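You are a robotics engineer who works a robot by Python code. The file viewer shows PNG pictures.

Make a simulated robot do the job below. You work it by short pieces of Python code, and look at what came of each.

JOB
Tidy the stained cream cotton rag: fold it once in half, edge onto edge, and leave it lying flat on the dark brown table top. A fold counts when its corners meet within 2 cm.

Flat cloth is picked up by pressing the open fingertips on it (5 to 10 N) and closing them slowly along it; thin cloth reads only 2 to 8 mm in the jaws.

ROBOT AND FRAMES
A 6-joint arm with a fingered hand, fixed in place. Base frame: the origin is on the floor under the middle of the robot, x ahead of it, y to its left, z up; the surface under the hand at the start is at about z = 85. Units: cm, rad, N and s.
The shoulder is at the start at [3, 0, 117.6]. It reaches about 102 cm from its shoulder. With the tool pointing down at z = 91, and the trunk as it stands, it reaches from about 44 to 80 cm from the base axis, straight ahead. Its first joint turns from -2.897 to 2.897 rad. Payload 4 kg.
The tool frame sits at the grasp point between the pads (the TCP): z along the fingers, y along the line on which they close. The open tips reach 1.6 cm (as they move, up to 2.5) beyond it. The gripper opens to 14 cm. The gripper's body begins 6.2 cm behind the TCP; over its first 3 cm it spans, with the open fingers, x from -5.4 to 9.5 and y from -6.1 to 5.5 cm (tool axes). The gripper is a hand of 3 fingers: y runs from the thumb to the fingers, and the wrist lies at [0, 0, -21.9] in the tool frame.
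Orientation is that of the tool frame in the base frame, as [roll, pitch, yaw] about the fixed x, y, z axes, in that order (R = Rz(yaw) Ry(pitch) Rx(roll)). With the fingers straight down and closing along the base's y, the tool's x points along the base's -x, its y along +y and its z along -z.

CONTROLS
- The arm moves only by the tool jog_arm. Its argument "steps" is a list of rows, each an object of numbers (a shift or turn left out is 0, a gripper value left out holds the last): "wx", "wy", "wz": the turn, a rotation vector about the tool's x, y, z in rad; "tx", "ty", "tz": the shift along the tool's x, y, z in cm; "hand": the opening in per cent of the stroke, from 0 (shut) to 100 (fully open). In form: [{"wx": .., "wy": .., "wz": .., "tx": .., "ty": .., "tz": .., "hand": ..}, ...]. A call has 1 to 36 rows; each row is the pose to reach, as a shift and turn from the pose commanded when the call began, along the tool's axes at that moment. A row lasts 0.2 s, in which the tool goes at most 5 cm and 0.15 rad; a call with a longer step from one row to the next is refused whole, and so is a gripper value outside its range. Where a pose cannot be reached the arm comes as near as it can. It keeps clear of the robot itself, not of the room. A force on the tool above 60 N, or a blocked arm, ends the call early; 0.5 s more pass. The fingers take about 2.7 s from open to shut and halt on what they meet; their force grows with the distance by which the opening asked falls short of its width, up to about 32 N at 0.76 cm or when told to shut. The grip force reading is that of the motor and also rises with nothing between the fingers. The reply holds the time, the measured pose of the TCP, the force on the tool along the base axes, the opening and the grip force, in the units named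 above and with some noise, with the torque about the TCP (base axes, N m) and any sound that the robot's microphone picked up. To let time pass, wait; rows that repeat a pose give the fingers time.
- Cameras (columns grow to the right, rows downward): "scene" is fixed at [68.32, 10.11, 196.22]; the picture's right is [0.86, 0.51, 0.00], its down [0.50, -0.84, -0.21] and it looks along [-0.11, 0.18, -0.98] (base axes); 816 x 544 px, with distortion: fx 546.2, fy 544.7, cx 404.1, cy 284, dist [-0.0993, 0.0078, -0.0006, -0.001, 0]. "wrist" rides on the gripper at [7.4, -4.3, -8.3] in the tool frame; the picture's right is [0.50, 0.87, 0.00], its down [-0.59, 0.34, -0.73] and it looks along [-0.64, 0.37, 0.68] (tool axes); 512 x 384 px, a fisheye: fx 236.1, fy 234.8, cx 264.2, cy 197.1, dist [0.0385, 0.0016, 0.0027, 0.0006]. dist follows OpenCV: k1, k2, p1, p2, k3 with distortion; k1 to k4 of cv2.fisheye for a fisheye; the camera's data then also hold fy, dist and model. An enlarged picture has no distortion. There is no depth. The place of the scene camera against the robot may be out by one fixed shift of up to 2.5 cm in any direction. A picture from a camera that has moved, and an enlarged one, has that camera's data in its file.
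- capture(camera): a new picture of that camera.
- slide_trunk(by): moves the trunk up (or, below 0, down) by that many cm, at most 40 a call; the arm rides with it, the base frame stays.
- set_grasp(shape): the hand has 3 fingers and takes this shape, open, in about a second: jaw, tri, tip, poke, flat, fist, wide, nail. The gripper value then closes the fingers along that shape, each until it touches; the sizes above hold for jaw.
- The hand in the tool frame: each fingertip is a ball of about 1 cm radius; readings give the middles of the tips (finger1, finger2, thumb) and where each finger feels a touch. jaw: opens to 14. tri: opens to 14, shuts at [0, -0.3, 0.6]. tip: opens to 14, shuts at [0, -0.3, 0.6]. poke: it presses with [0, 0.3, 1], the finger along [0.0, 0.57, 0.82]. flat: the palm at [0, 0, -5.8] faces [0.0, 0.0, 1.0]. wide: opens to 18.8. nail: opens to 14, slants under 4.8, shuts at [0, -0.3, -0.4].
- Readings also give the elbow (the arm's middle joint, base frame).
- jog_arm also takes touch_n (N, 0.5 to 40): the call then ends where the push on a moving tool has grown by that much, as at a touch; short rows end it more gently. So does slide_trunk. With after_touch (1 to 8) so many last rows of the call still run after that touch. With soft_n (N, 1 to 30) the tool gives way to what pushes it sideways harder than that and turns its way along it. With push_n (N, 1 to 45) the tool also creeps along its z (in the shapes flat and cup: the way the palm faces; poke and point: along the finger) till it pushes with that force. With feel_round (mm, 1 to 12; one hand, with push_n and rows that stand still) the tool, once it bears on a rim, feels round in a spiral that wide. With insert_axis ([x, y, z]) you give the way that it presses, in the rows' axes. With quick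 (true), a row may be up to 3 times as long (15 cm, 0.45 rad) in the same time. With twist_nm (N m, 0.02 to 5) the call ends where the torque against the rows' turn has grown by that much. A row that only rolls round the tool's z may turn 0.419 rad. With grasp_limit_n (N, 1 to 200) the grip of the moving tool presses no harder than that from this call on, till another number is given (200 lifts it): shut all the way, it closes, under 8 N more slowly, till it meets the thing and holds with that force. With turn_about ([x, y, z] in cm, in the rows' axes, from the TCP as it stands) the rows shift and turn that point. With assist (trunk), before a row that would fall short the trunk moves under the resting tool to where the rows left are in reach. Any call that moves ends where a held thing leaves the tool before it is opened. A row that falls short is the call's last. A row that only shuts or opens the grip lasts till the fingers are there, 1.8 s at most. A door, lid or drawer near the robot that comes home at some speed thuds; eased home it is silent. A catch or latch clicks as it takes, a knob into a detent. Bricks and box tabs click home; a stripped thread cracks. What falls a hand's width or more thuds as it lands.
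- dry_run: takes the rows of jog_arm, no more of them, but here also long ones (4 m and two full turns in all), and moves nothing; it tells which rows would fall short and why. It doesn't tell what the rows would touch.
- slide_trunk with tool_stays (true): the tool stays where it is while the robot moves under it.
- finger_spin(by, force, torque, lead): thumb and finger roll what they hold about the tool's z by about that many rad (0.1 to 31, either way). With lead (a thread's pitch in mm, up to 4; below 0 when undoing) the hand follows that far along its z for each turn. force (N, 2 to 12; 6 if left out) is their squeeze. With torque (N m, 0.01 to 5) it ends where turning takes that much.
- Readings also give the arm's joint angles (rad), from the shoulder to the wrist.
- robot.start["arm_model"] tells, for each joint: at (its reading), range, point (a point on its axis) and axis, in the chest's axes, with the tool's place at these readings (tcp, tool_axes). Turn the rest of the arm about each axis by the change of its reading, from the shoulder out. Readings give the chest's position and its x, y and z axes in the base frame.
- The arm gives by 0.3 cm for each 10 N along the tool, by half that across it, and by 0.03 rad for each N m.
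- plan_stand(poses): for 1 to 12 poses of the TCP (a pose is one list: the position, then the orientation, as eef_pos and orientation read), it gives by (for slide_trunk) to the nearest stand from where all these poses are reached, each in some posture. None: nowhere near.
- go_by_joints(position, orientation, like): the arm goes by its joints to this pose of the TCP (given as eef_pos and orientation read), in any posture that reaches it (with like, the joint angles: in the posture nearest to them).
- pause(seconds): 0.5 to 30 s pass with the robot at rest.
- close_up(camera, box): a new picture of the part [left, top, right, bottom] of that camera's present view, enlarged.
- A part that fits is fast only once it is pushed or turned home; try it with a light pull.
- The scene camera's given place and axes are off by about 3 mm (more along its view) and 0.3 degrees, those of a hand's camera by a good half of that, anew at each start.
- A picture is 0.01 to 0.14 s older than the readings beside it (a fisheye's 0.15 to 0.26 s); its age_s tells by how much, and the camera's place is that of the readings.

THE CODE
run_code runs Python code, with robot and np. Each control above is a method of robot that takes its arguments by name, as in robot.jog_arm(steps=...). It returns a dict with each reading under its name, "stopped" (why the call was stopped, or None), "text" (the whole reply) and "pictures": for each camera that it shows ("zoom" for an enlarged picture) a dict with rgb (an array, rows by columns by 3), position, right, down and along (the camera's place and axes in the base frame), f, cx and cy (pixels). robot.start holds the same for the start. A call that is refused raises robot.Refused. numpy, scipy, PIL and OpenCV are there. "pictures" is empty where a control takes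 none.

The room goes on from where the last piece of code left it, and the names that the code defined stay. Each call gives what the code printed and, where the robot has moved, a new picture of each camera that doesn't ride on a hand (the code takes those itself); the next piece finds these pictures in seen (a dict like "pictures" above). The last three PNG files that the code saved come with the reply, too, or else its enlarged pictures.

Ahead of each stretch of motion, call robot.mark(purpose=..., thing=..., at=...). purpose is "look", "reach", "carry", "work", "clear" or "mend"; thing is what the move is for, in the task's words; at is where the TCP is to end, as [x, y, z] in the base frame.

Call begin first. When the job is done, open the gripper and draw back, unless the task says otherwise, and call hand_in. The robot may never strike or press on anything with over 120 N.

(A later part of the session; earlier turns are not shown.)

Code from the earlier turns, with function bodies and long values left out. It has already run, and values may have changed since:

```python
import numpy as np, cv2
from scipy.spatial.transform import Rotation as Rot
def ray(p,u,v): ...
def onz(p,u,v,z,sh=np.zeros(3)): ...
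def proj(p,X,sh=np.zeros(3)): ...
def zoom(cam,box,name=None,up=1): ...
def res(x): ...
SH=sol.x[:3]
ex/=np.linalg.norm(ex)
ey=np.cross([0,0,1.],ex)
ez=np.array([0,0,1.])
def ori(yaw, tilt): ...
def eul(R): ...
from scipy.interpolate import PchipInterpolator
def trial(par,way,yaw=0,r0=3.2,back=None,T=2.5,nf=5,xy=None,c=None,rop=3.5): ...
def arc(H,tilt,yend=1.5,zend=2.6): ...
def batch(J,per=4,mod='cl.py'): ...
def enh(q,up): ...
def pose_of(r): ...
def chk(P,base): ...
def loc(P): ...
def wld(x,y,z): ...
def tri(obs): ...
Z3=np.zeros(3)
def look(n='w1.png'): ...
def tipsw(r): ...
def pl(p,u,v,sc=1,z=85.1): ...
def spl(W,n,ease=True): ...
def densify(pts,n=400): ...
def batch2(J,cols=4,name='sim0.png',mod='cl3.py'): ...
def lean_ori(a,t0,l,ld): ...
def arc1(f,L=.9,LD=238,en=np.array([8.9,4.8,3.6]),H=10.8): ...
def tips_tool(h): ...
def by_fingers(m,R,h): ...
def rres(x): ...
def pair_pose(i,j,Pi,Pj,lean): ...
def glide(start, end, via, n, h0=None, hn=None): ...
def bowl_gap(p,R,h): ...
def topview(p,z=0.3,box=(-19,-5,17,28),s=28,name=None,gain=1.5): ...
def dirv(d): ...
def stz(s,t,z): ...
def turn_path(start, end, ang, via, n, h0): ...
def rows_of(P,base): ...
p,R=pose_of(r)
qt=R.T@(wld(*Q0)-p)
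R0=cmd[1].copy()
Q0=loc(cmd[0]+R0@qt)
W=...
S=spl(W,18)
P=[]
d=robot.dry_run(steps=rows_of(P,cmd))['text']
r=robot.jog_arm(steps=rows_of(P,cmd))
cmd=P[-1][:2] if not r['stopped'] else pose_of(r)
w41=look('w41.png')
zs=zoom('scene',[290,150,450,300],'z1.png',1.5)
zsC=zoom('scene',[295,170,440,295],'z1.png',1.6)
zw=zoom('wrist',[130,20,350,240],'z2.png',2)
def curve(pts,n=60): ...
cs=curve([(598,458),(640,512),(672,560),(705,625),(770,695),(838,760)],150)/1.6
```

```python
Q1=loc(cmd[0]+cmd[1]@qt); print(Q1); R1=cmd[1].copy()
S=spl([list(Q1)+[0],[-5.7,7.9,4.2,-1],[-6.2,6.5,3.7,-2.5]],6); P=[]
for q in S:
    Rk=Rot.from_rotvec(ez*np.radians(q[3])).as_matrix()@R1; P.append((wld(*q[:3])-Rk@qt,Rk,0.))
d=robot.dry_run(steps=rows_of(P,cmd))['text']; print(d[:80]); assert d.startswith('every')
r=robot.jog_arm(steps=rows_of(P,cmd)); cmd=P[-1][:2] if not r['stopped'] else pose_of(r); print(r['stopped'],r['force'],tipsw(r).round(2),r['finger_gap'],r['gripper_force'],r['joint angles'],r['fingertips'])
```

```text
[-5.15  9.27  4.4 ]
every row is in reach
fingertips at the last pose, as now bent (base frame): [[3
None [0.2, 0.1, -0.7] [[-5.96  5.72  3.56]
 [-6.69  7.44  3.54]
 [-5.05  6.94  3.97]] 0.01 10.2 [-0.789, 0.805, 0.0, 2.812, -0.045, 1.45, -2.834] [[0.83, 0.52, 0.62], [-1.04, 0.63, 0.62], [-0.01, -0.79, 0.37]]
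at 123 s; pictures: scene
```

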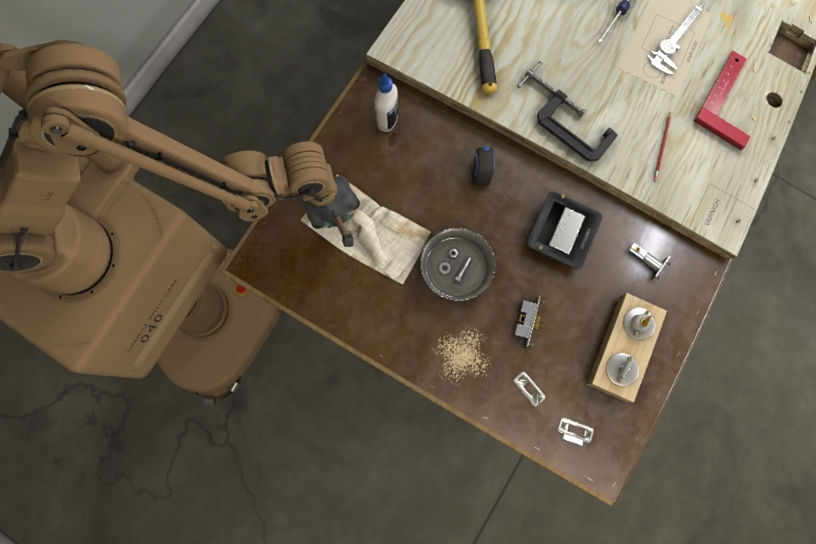

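```python
w43=look('w43.png'); zsC=zoom('scene',[295,170,440,295],'z1.png',1.6); topview(zsC,z=0.3,box=(-18,-5,17,22),s=34,name='t1.png',gain=1.8)
```

```text
at 123 s; pictures: w43.png, z1.png, t1.png
```

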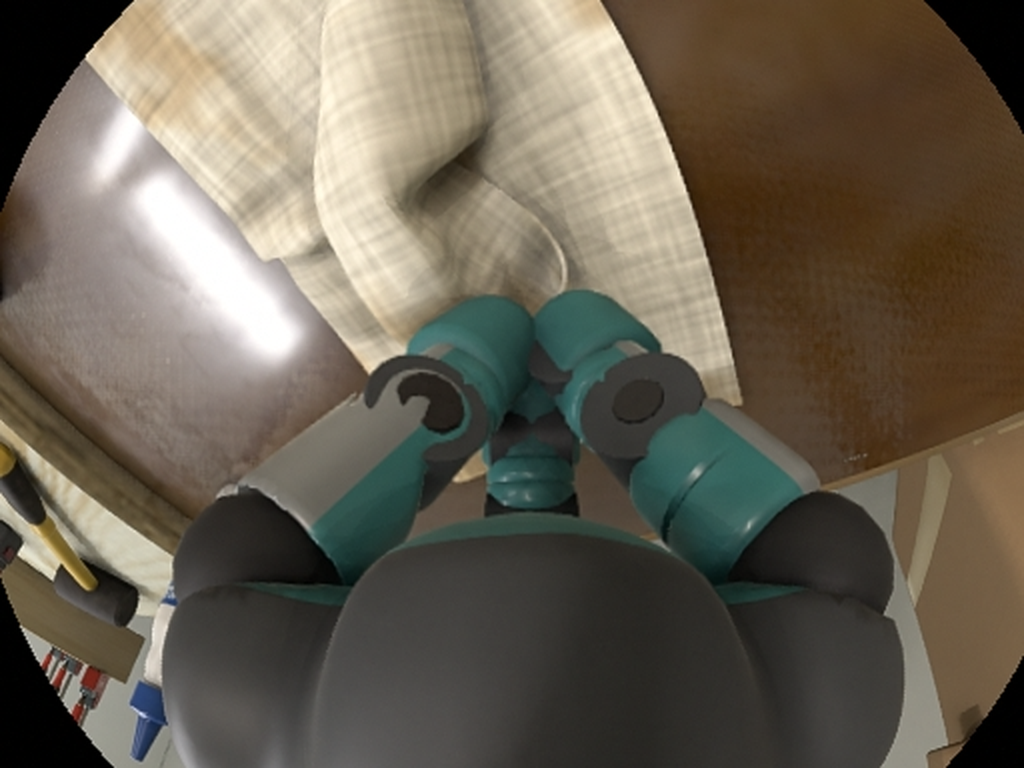

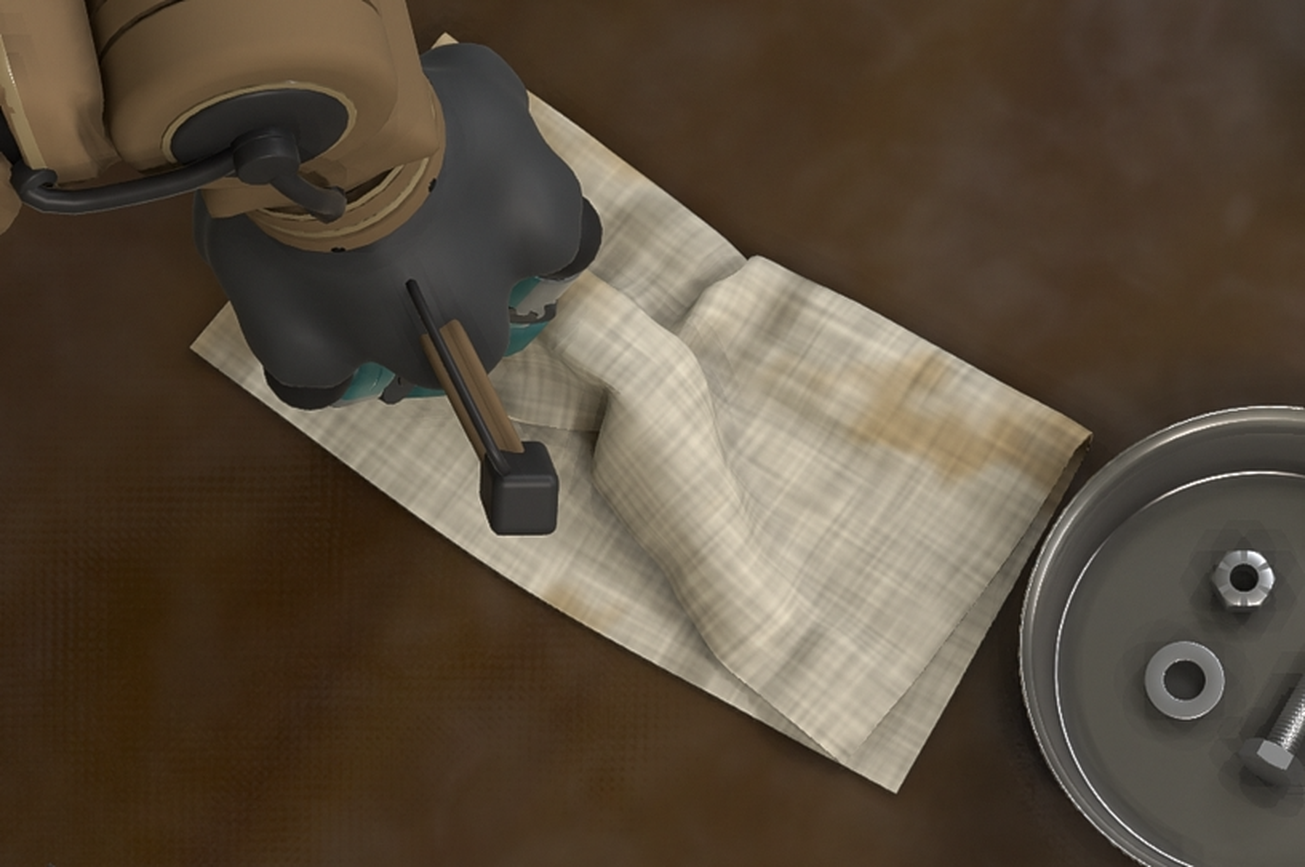

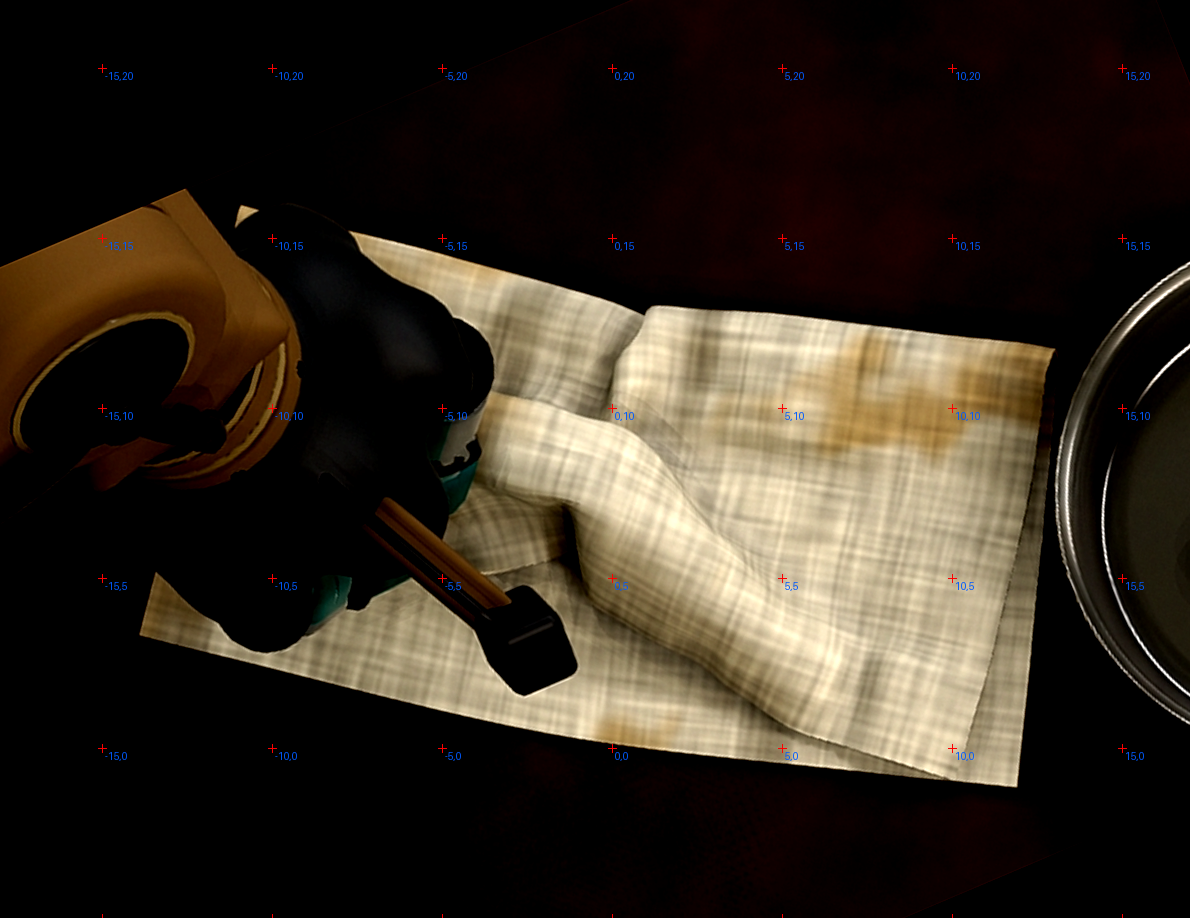

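```python
print(robot.start['arm_model'] if False else [(j['range']) for j in robot.start['arm_model']['joints']] if isinstance(robot.start['arm_model'],dict) and 'joints' in robot.start['arm_model'] else robot.start['arm_model'])
Q1=loc(cmd[0]+cmd[1]@qt); R1=cmd[1].copy(); ax=R1[:,0]*[1,1,0]; ax/=np.linalg.norm(ax)
def Rmod(yaw,dl): return Rot.from_rotvec(ez*np.radians(yaw)).as_matrix()@Rot.from_rotvec(ax*dl).as_matrix()@R1
print(loc(wld(0,0,0)+ax),[(dl,(Rmod(0,dl)@tips_tool(0).T)[2].round(2)) for dl in (-.1,0,.1)])
for Q,yaw,dl in (((-8,4.5,3.5),-3,0),((-9,4,3.5),-4,0),((-9,4,3.5),-4,.12),((-9,4,3.5),-4,-.12),((-16,2.5,2.5),-8,.25),((-16,2.5,2.5),-8,-.25)):
    Rk=Rmod(yaw,dl); print(Q,yaw,dl,robot.dry_run(steps=rows_of([(wld(*Q)-Rk@qt,Rk,0.)],cmd))['text'][:260].split('\n')[0])
```

```text
{'at': [-0.72326, 0.28187, 0.0, 2.26369, -0.00017, 1.5708, -0.84788], 'range': [[-2.86234, 2.86234], [-0.90757, 1.46608], [0.0, 0.0], [0.48869, 2.9147], [-2.86234, 2.86234], [-2.00713, 2.00713], [-3.00197, 3.00197]], 'point': [[2.98, -0.02, -16.54], [2.98, -0.02, 0.03], [5.26, 1.99, 10.52], [10.56, 6.67, 34.99], [29.95, 23.79, 13.53], [37.44, 30.41, 13.54], [37.44, 30.41, 7.04]], 'axis': [[0.0002, 0.0002, -1.0], [0.0, 0.0, 0.0], [0.0, 0.0, 0.0], [0.0, 0.0, 0.0], [0.7496, 0.6619, 0.0002], [-0.6619, 0.7496, -0.0001], [0.0002, 0.0001, -1.0]], 'slides': [False, False, False, False, False, False, False], 'tcp': [37.45, 30.41, -8.37], 'tool_axes': [[-1.0, -0.0003, -0.0002], [-0.0003, 1.0, 0.0001], [0.0002, 0.0001, -1.0]]}
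[ 0.33 -0.94 -0.  ] [(-0.1, array([-0.58, -0.6 , -0.55])), (0, array([-0.63, -0.65, -0.45])), (0.1, array([-0.67, -0.68, -0.34]))]
(-8, 4.5, 3.5) -3 0 every row is in reach
(-9, 4, 3.5) -4 0 every row is in reach
(-9, 4, 3.5) -4 0.12 would fall short: row 1 (row 1: joint 3 at its end (1 is at the shoulder); short by 1.4 cm and 0.052 rad; the last pose is in reach with the trunk moved by -5.0 cm; with assist the robot looks for a place from which the rows are in reach)
(-9, 4, 3.5) -4 -0.12 every row is in reach
(-16, 2.5, 2.5) -8 0.25 would fall short: row 1 (row 1: joint 3 at its end (1 is at the shoulder); short by 8.2 cm and 0.209 rad; the last pose is in reach with the trunk moved by -15.0 cm; with assist the robot looks for a place from which the rows are in reach)
(-16, 2.5, 2.5) -8 -0.25 would fall short: row 1 (row 1: joint 3 at its end (1 is at the shoulder); short by 3.0 cm and 0.07 rad; the last pose is in reach with the trunk moved by -5.0 cm; with assist the robot looks for a place from which the rows are in reach)
at 123 s; pictures: scene
```

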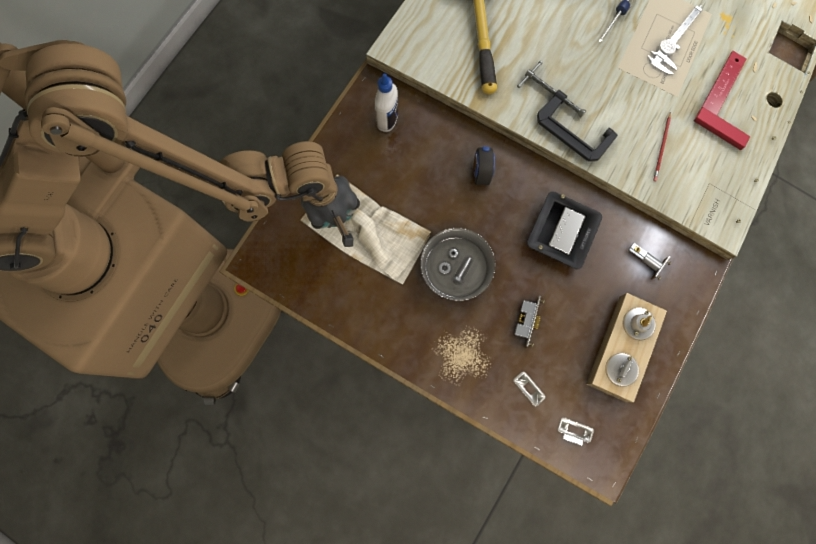

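```python
S=spl([list(Q1)+[0],[-7.3,5.6,3.8,-1],[-8.0,4.7,3.6,-2]],6); P=[]
for q in S:
    Rk=Rmod(q[3],0); P.append((wld(*q[:3])-Rk@qt,Rk,0.))
r=robot.jog_arm(steps=rows_of(P,cmd)); cmd=P[-1][:2] if not r['stopped'] else pose_of(r); print(r['stopped'],r['force'],tipsw(r).round(2),r['finger_gap'],r['gripper_force'],r['joint angles'],r['fingertips'])
```

```text
None [-0.5, 1.6, -0.1] [[-7.86  3.97  3.45]
 [-8.53  5.72  3.42]
 [-6.9   5.16  3.85]] 0.01 10.1 [-0.782, 0.785, 0.0, 2.869, -0.047, 1.459, -2.805] [[0.83, 0.52, 0.62], [-1.04, 0.63, 0.62], [-0.01, -0.79, 0.37]]
at 125 s; pictures: scene
```

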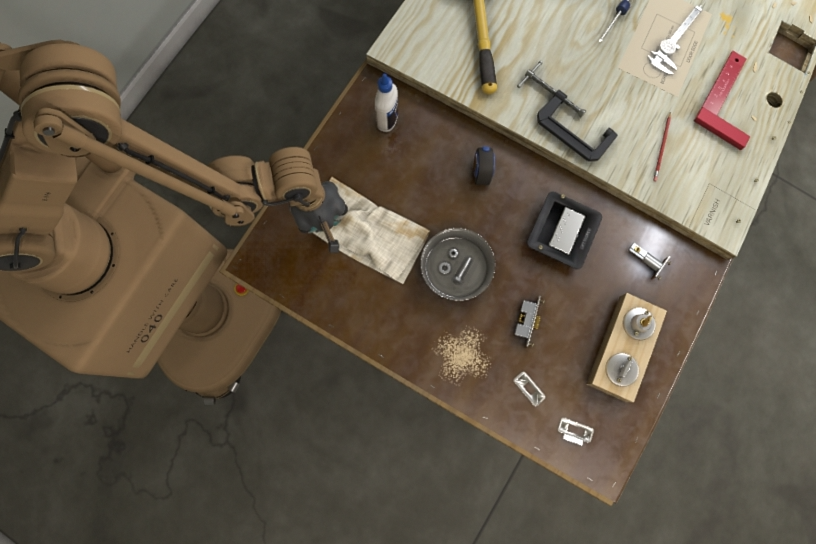

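```python
w44=look('w44.png'); zsC=zoom('scene',[295,170,440,295],'z1.png',1.6); topview(zsC,z=0.3,box=(-18,-5,17,22),s=34,name='t1.png',gain=1.8)
```

```text
at 125 s; pictures: w44.png, z1.png, t1.png
```

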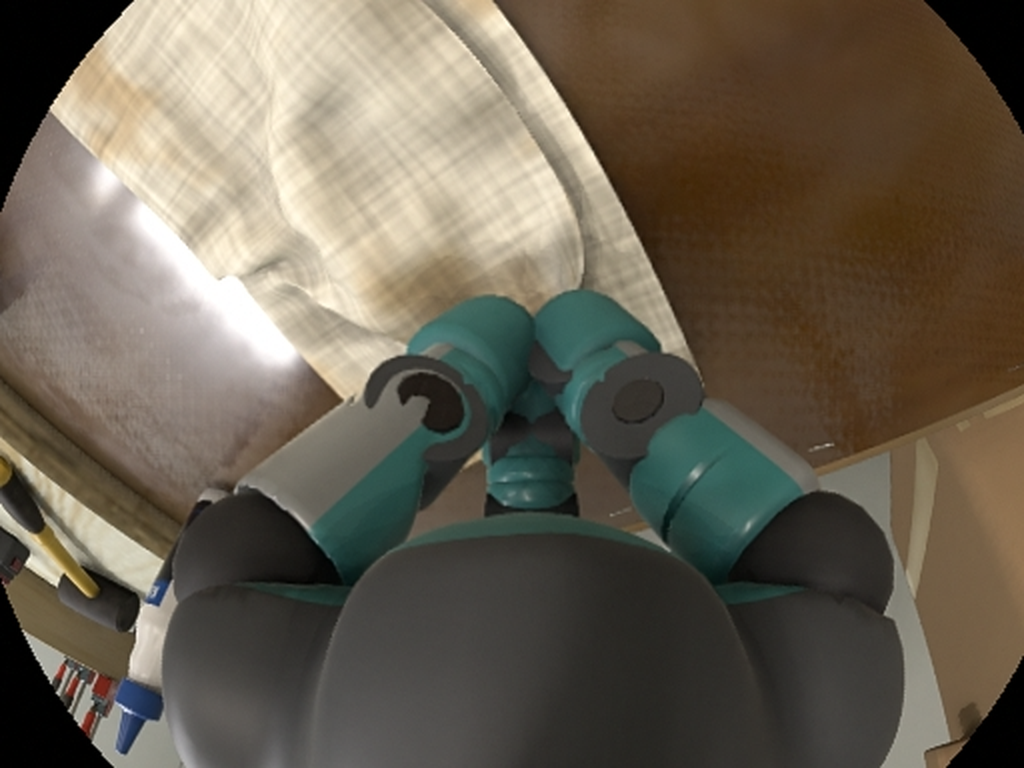

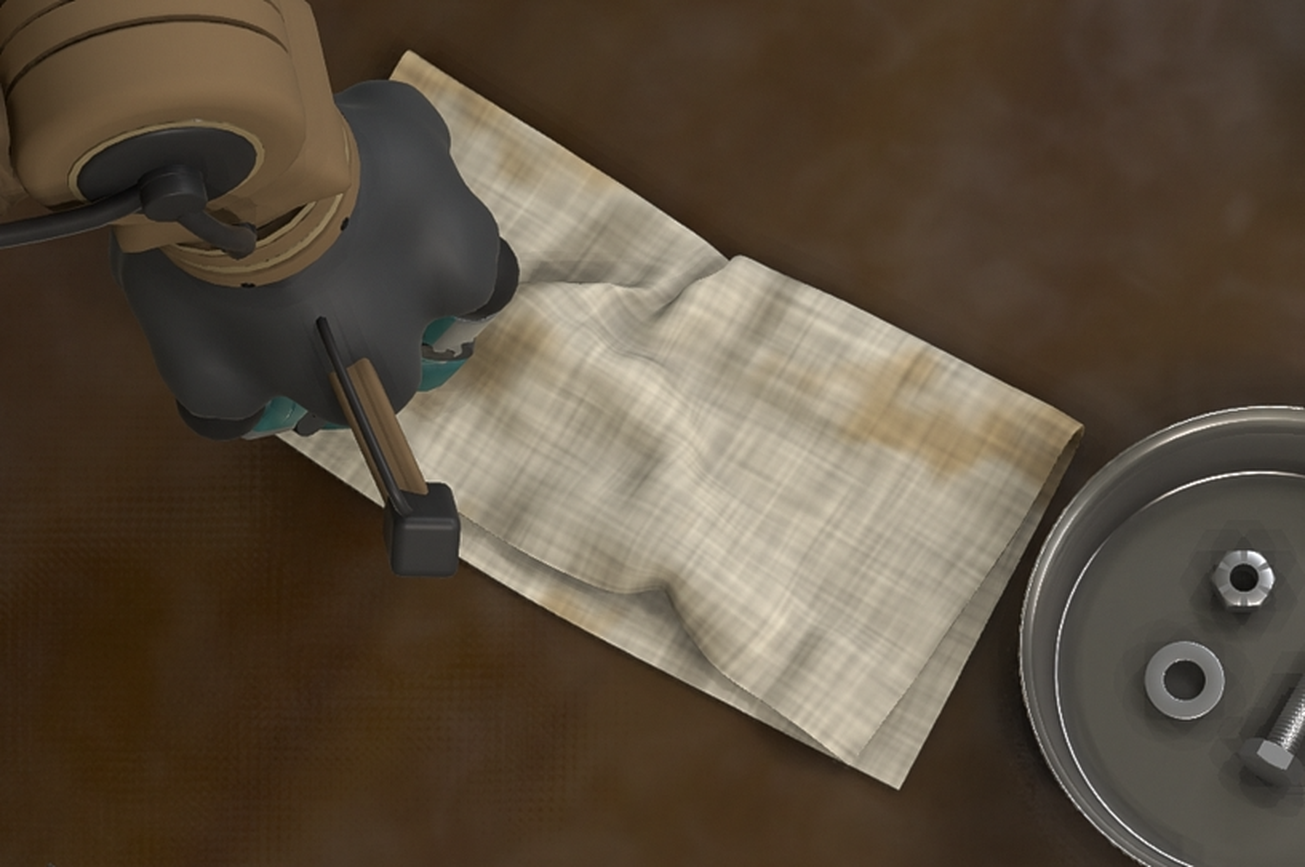

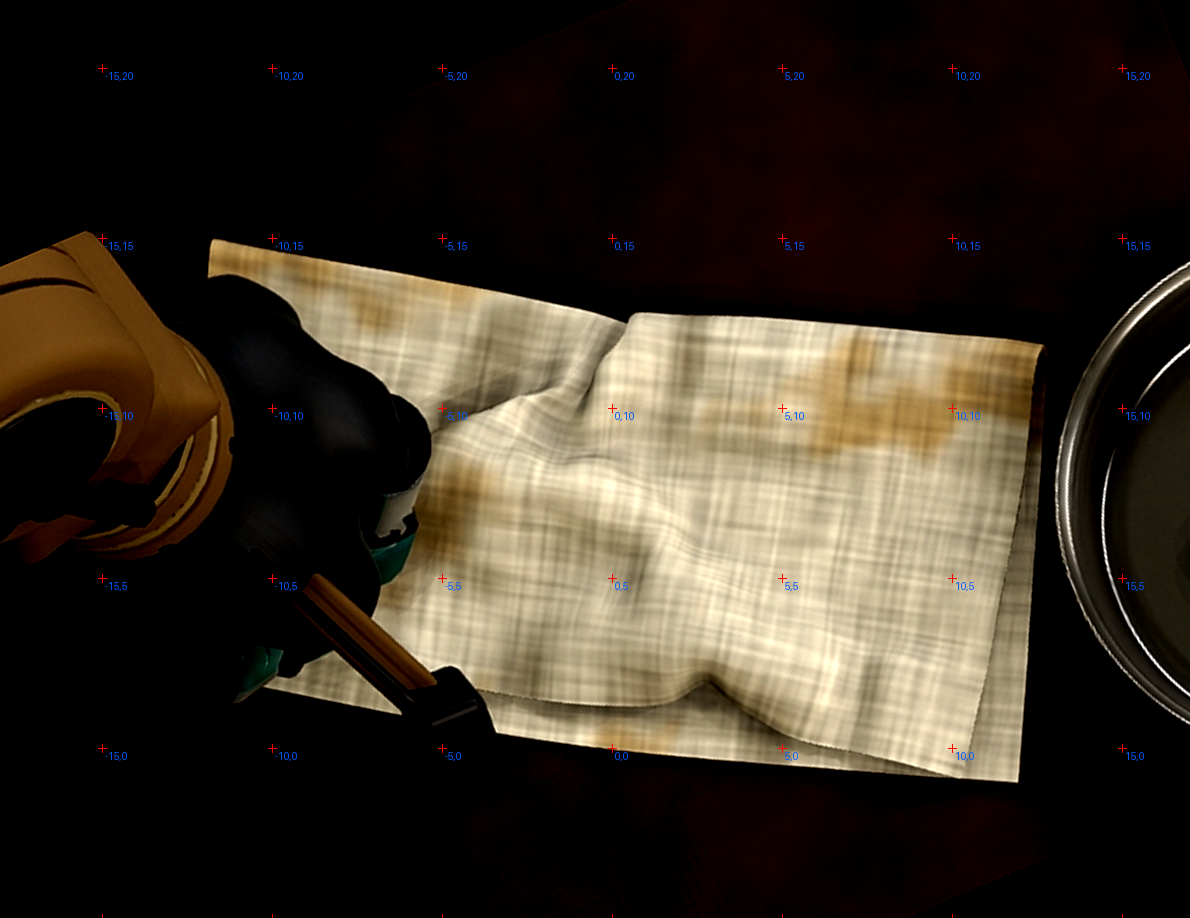

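```python
R1=cmd[1].copy(); ax=R1[:,0]*[1,1,0]; ax/=np.linalg.norm(ax)
T0=cmd[0]+R1@tips_tool(0)[2]; us=dirv(205)[0]*ex+dirv(205)[1]*ey; print(loc(T0))
P=[]
for h,s,dz,dl in ((7,.3,0,-.025),(14,.9,-.1,-.075),(21,1.8,-.3,-.145),(28,2.8,-.55,-.225),(34,3.7,-.75,-.295),(38,4.3,-.8,-.345)):
    Rk=Rmod(-s*.6,dl); P.append((T0+us*s+ez*dz-Rk@tips_tool(h)[2],Rk,float(h)))
print(chk(P,cmd),loc(tips_tool(38)@P[-1][1].T+P[-1][0]).round(2)); d=robot.dry_run(steps=rows_of(P,cmd))['text']; print(d[:200]); assert d.startswith('every')
robot.mark(purpose='clear',thing='stained cream cotton rag, far left corner',at=[round(float(v),1) for v in P[-1][0]])
r=robot.jog_arm(steps=rows_of(P,cmd)); cmd=P[-1][:2] if not r['stopped'] else pose_of(r); print(r['stopped'],r['force'],tipsw(r).round(2),r['finger_gap'],r['gripper_force'],r['joint angles'])
```

```text
[-6.53  5.13  3.83]
(np.float64(1.4230758355414495), 0.08068211560334944) [[-14.77  -1.13   4.25]
 [-16.43   4.99   4.2 ]
 [-10.42   3.31   3.03]]
every row is in reach
fingertips at the last pose, as now bent (base frame): [[31.2, 28.3, 88.7], [30.4, 30.0, 88.8], [32.1, 29.6, 88.7]]
None [1.3, 0.0, 0.3] [[-14.66  -0.74   4.04]
 [-16.09   4.52   3.95]
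 [-10.77   3.17   3.01]] 4.28 0.1 [-0.764, 0.798, 0.0, 2.864, 0.068, 1.777, -2.775]
at 127 s; pictures: scene
```

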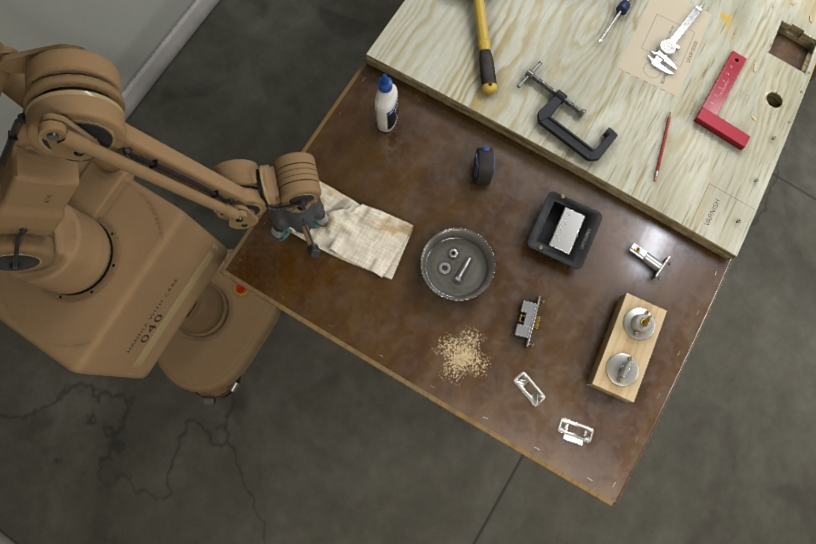

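```python
w45=look('w45.png'); topview(w45,z=0.3,box=(-20,-5,5,18),s=42,name='t1.png'); zsC=zoom('scene',[295,170,440,295],'z1.png',1.6)
```

```text
at 127 s; pictures: w45.png, t1.png, z1.png
```

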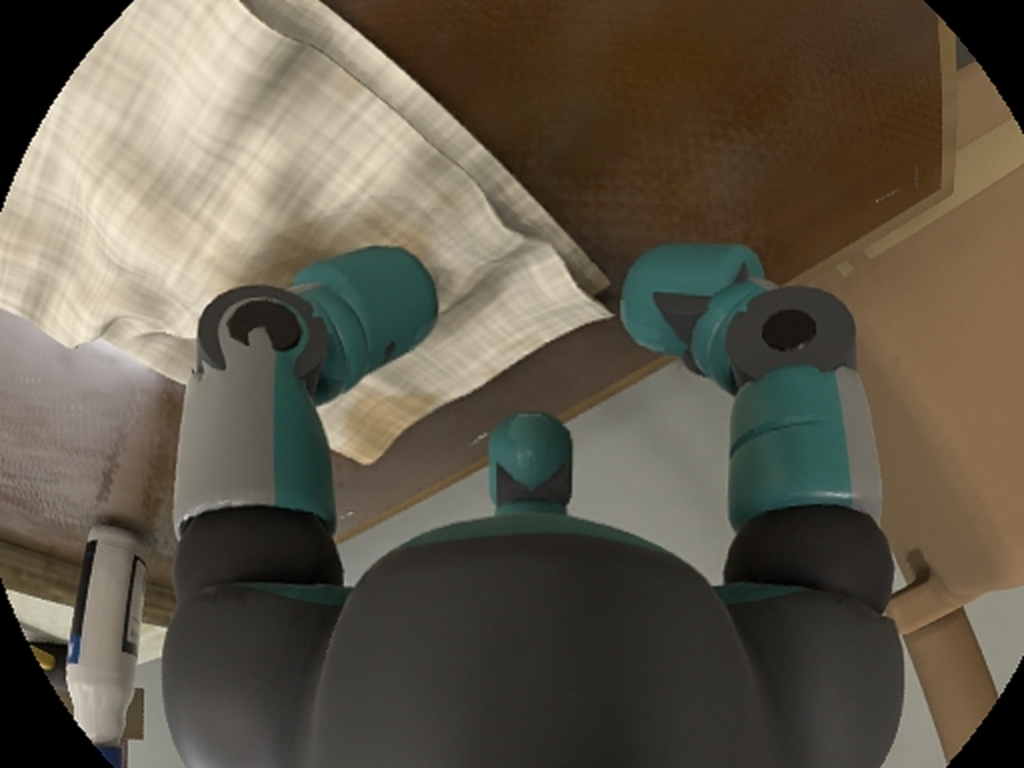

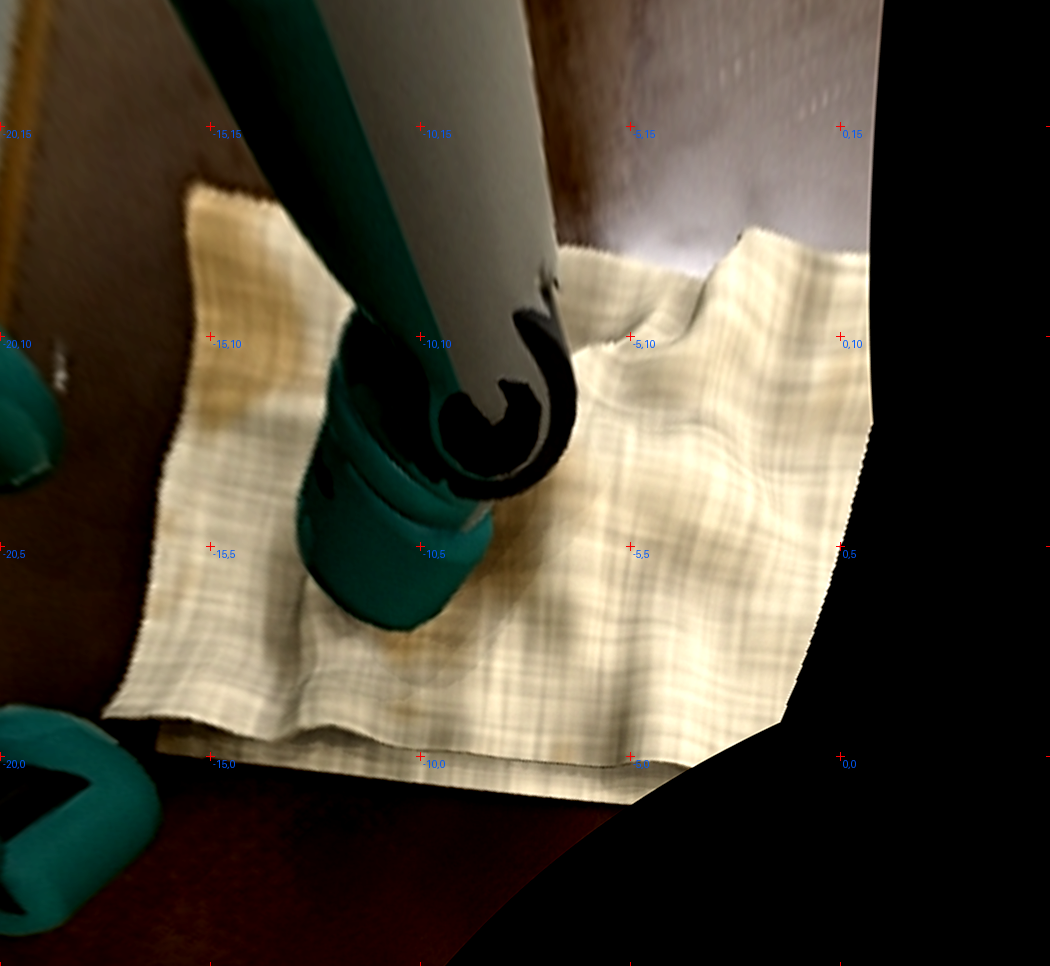

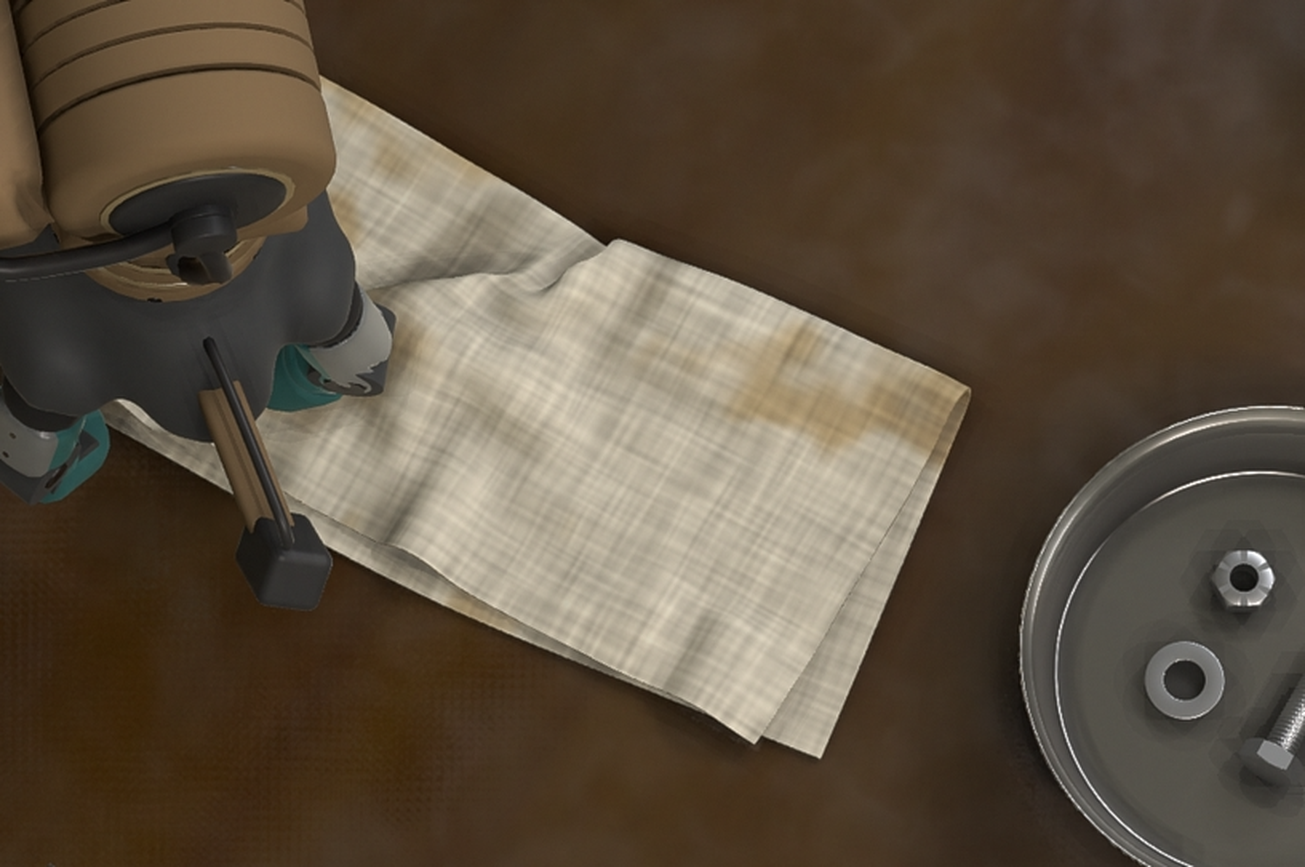

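```python
topview(zsC,z=0.3,box=(-20,-6,15,18),s=34,name='t1.png',gain=1.8)
for n,(u,v) in dict(B=(822,758),C=(755,743),E=(970,390),pleat=(617,240),pl2=(603,247),edge=(400,548)).items(): print(n,pl(zsC,u,v,1.6,85.25).round(2))
zw=zoom('wrist',[230,90,330,190],'z2.png',1.8)
zf=zoom('scene',[335,190,385,240],'z1.png',1.5)
```

```text
B [ 9.4  -1.01  0.25]
C [ 7.34 -1.38  0.25]
E [ 9.01 11.55  0.25]
pleat [-3.08 11.76  0.25]
pl2 [-3.39 11.38  0.25]
edge [-5.18  0.    0.25]
at 127 s; pictures: t1.png, z2.png, z1.png
```

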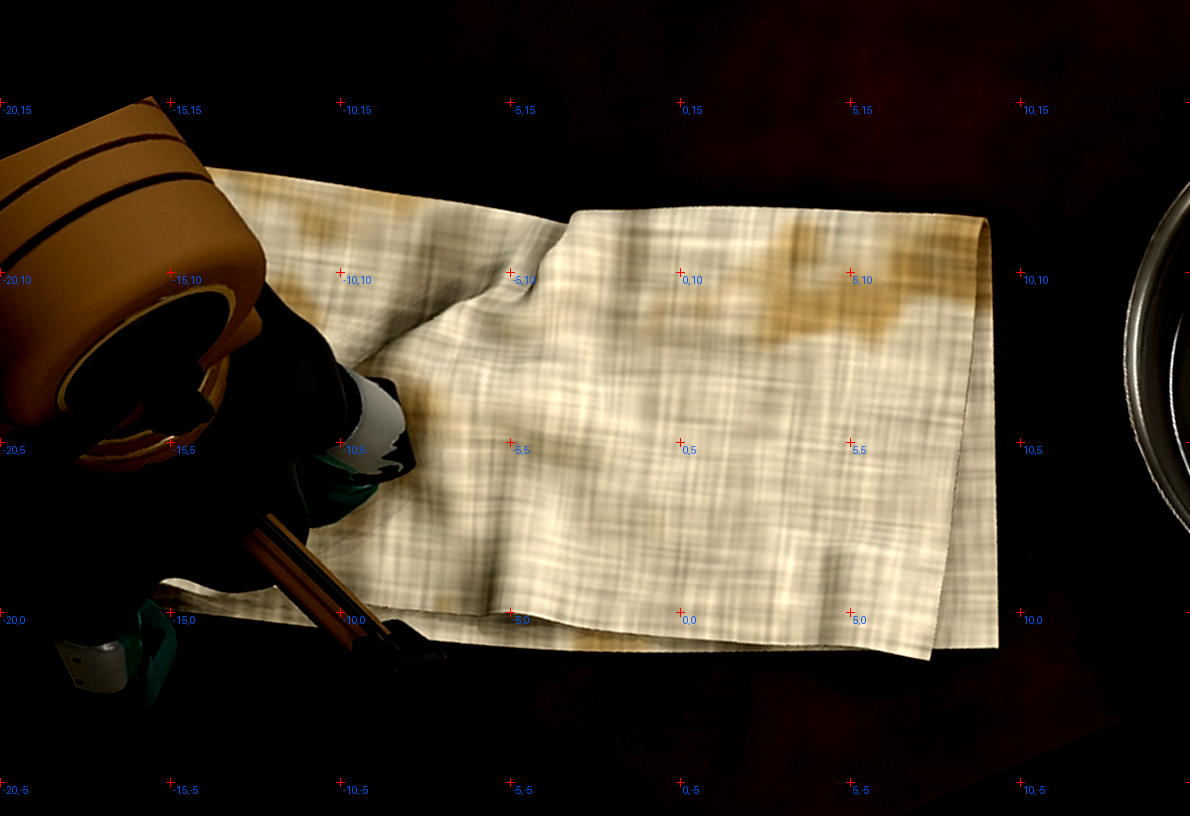

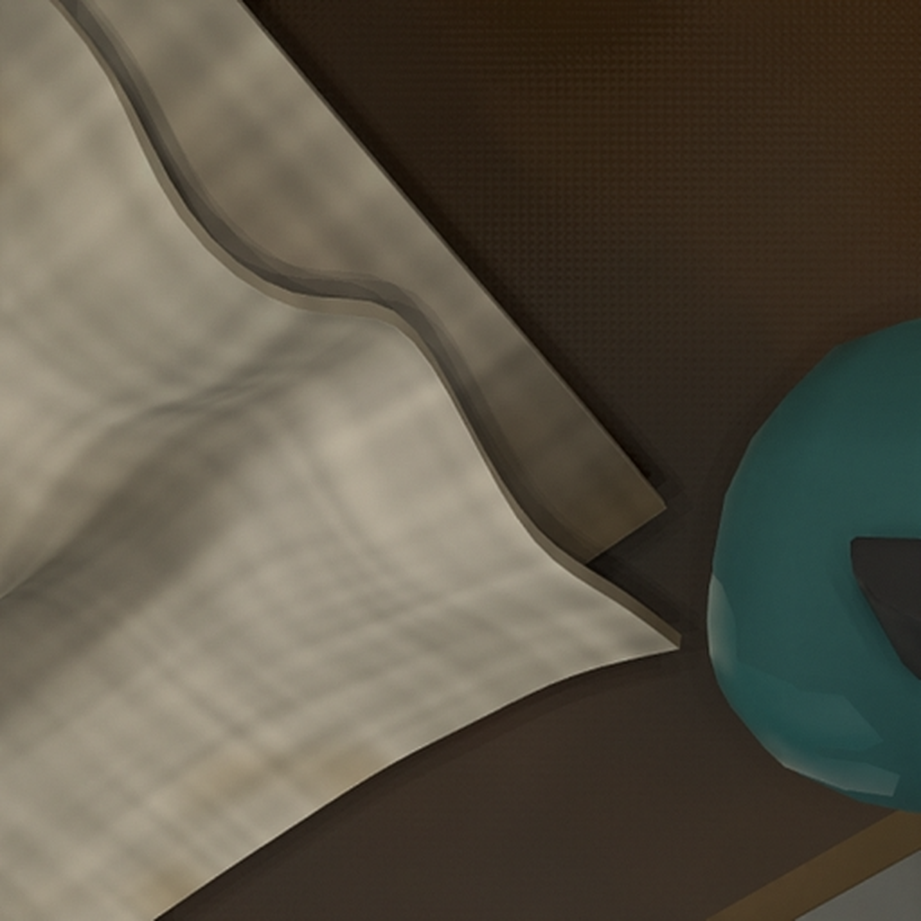

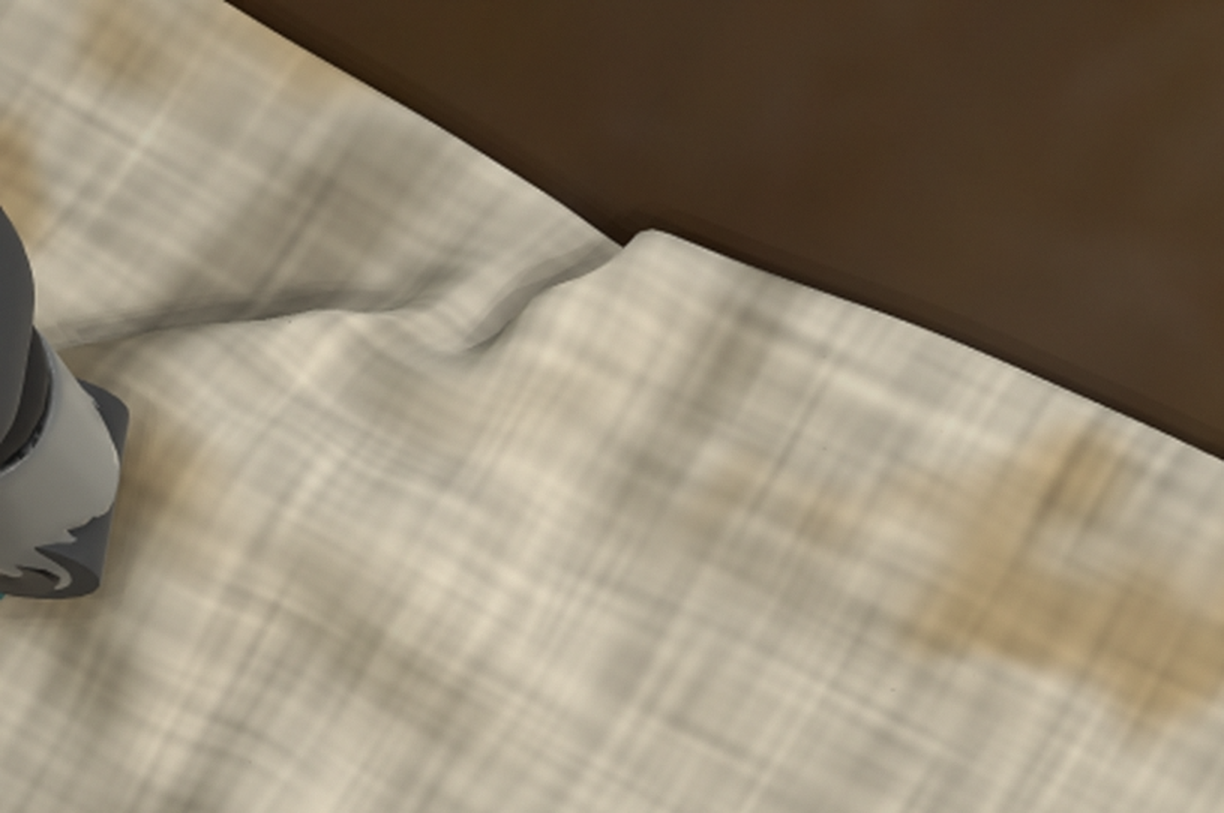

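```python
G=pair_pose(1,2,(-8.6,11.3,1.35),(1.3,10.5,1.35),.004); h0=G[2]; print(h0,loc(tips_tool(h0)@G[1].T+G[0]).round(2))
hov=(G[0]+ez*1.8,G[1],h0)
P=glide(cmd,hov,[(-9.5,4.8,4.6)],8,h0=38)
d=robot.dry_run(steps=rows_of(P+[(G[0],G[1],h0),(G[0]+.8*ex-.5*ey,G[1],h0+12)],cmd))['text']; print(chk(P,cmd),d[:200]); assert d.startswith('every')
print(min(loc(tips_tool(h)@R.T+p)[:,2].min() for p,R,h in P))
robot.mark(purpose='work',thing='stained cream cotton rag, smooth the pleat at the fold',at=[round(float(v),1) for v in G[0]])
r=robot.jog_arm(steps=rows_of(P,cmd)); cmd=P[-1][:2]; print(r['stopped'],tipsw(r).round(2),r['joint angles'])
w46=look('w46.png'); topview(w46,z=0.3,box=(-20,-6,15,18),s=34,name='t1.png')
```

```text
67.63427322491404 [[-4.34  2.33  1.38]
 [-8.6  11.3   1.35]
 [ 1.3  10.5   1.35]]
(np.float64(1.755948901880785), 0.04043406137630694) every row is in reach
fingertips at the last pose, as now bent (base frame): [[41.6, 32.2, 86.2], [38.1, 37.6, 86.2], [44.4, 37.9, 86.2]]
3.150000000000003
None [[-4.2   2.49  3.14]
 [-8.43 11.32  3.05]
 [ 1.33 10.6   3.13]] [-0.771, 0.873, 0.0, 2.7, -0.002, 1.573, -2.953]
at 129 s; pictures: scene, w46.png, t1.png
```

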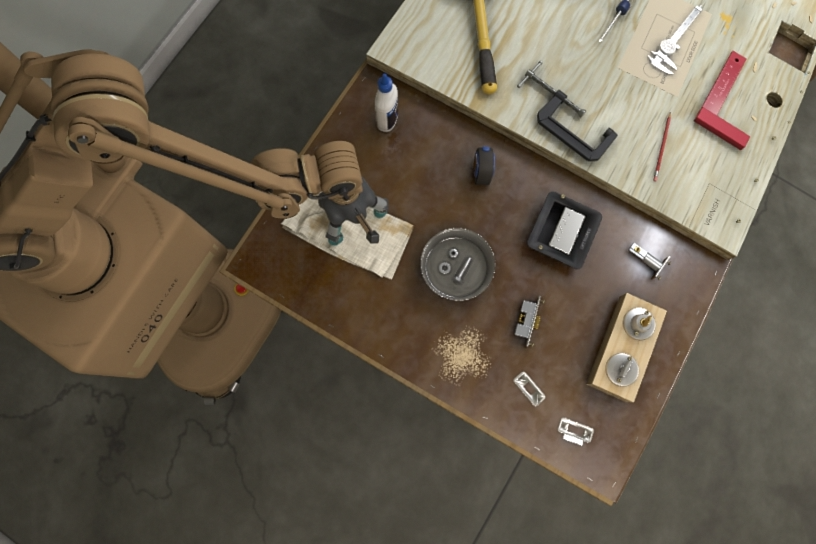

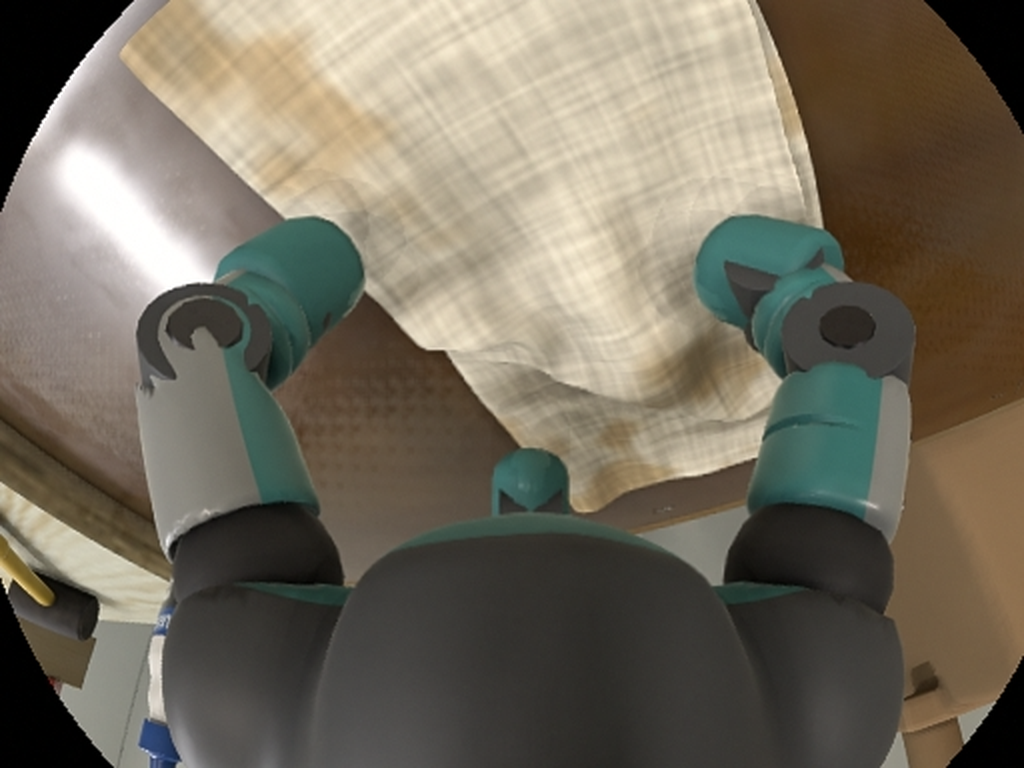

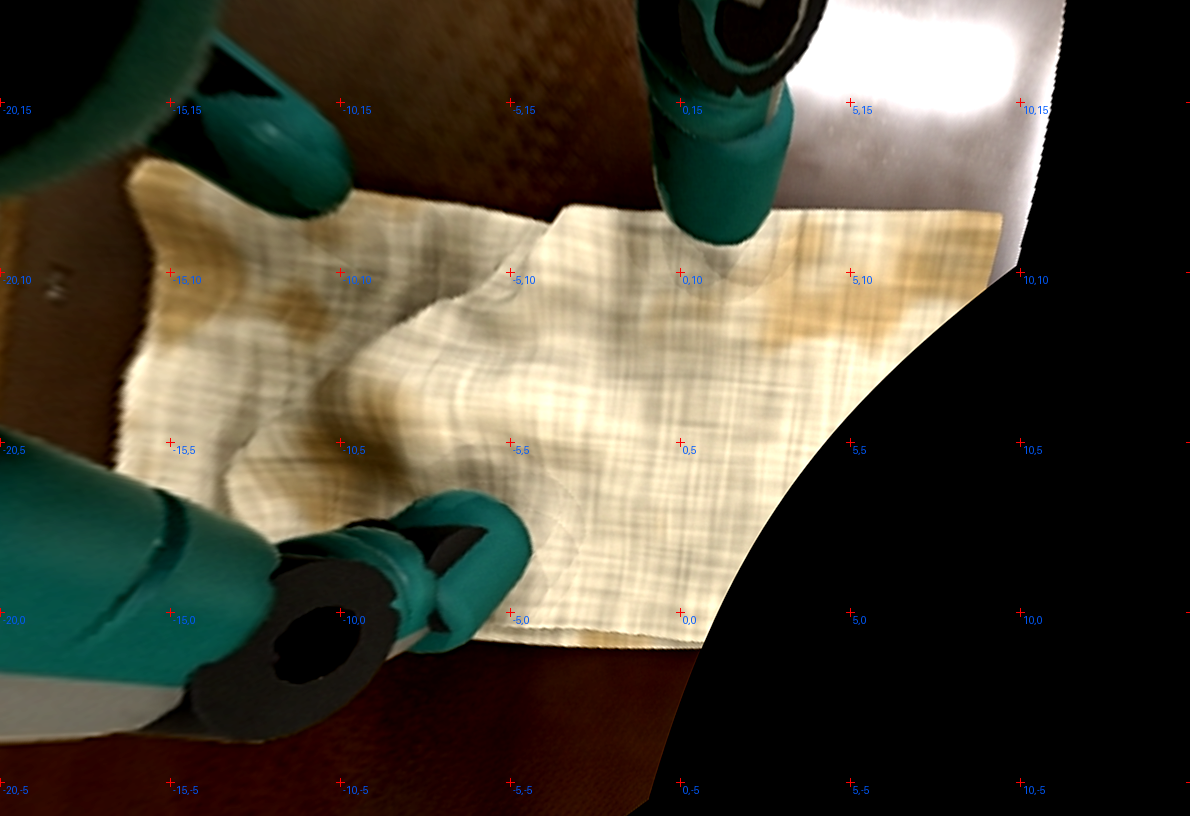

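```python
g0=G[0]-.08*ex-.08*ey
P=[(g0+ez*z,G[1],h0) for z in (1.0,.55,.3,.1,-.1,-.3,-.5,-.7)]
r=robot.jog_arm(steps=rows_of(P,cmd),touch_n=4); print(r['stopped'],r['force'],r['wrist_torque'],tipsw(r).round(2))
p,R=pose_of(r); cmd=(p+R[:,2]*.15,G[1]); R=G[1]
hs=[h0,h0]+list(h0+2.6*np.arange(1,6))+[h0+13]
P=[(cmd[0]-R@(tips_tool(h)[1]-tips_tool(h0)[1]),R,float(h)) for h in hs]
r=robot.jog_arm(steps=rows_of(P,cmd),push_n=9); print(r['stopped'],r['force'],r['wrist_torque'],tipsw(r).round(2),r['finger_gap'])
p,_=pose_of(r); cmd=(p+R[:,2]*.25,R); h1=hs[-1]
```

```text
stopped in row 7: the force on the tool changed by as much as was asked; the commanded pose now lies on the row's line, as far along as the tool got [-0.5, 0.2, 1.4] [0.0, 0.06, 0.02] [[-4.26  2.18  1.43]
 [-8.56 11.26  1.31]
 [ 1.45 10.62  1.3 ]]
None [-0.3, -0.5, 6.3] [-0.07, 0.15, -0.01] [[-3.77  0.4   1.15]
 [-9.17 11.38  1.16]
 [ 2.8  10.26  1.18]] 11.62
at 133 s; pictures: scene
```

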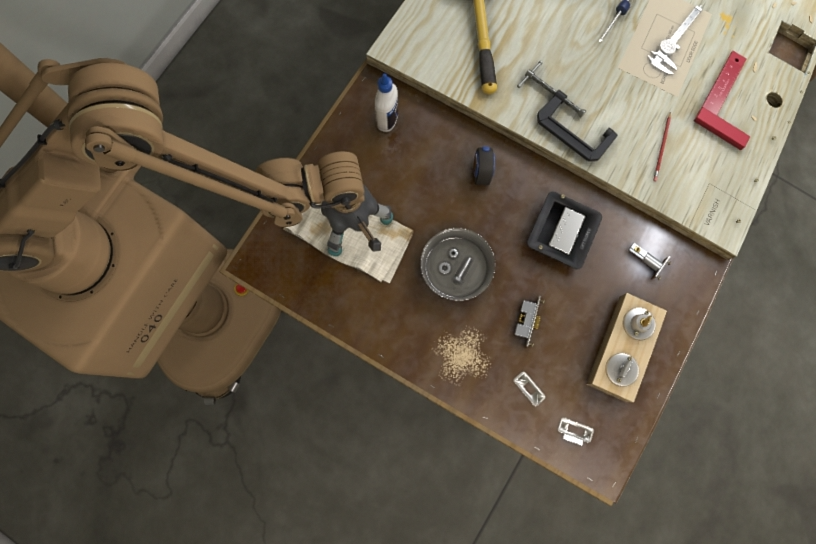

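```python
w47=look('w47.png'); topview(w47,z=0.3,box=(-20,-6,15,18),s=34,name='t1.png'); zsC=zoom('scene',[275,170,430,295]); topview(zsC,z=0.3,box=(-20,-6,15,18),s=34,name='t2.png',gain=1.8)
```

```text
at 134 s; pictures: w47.png, t1.png, t2.png
```

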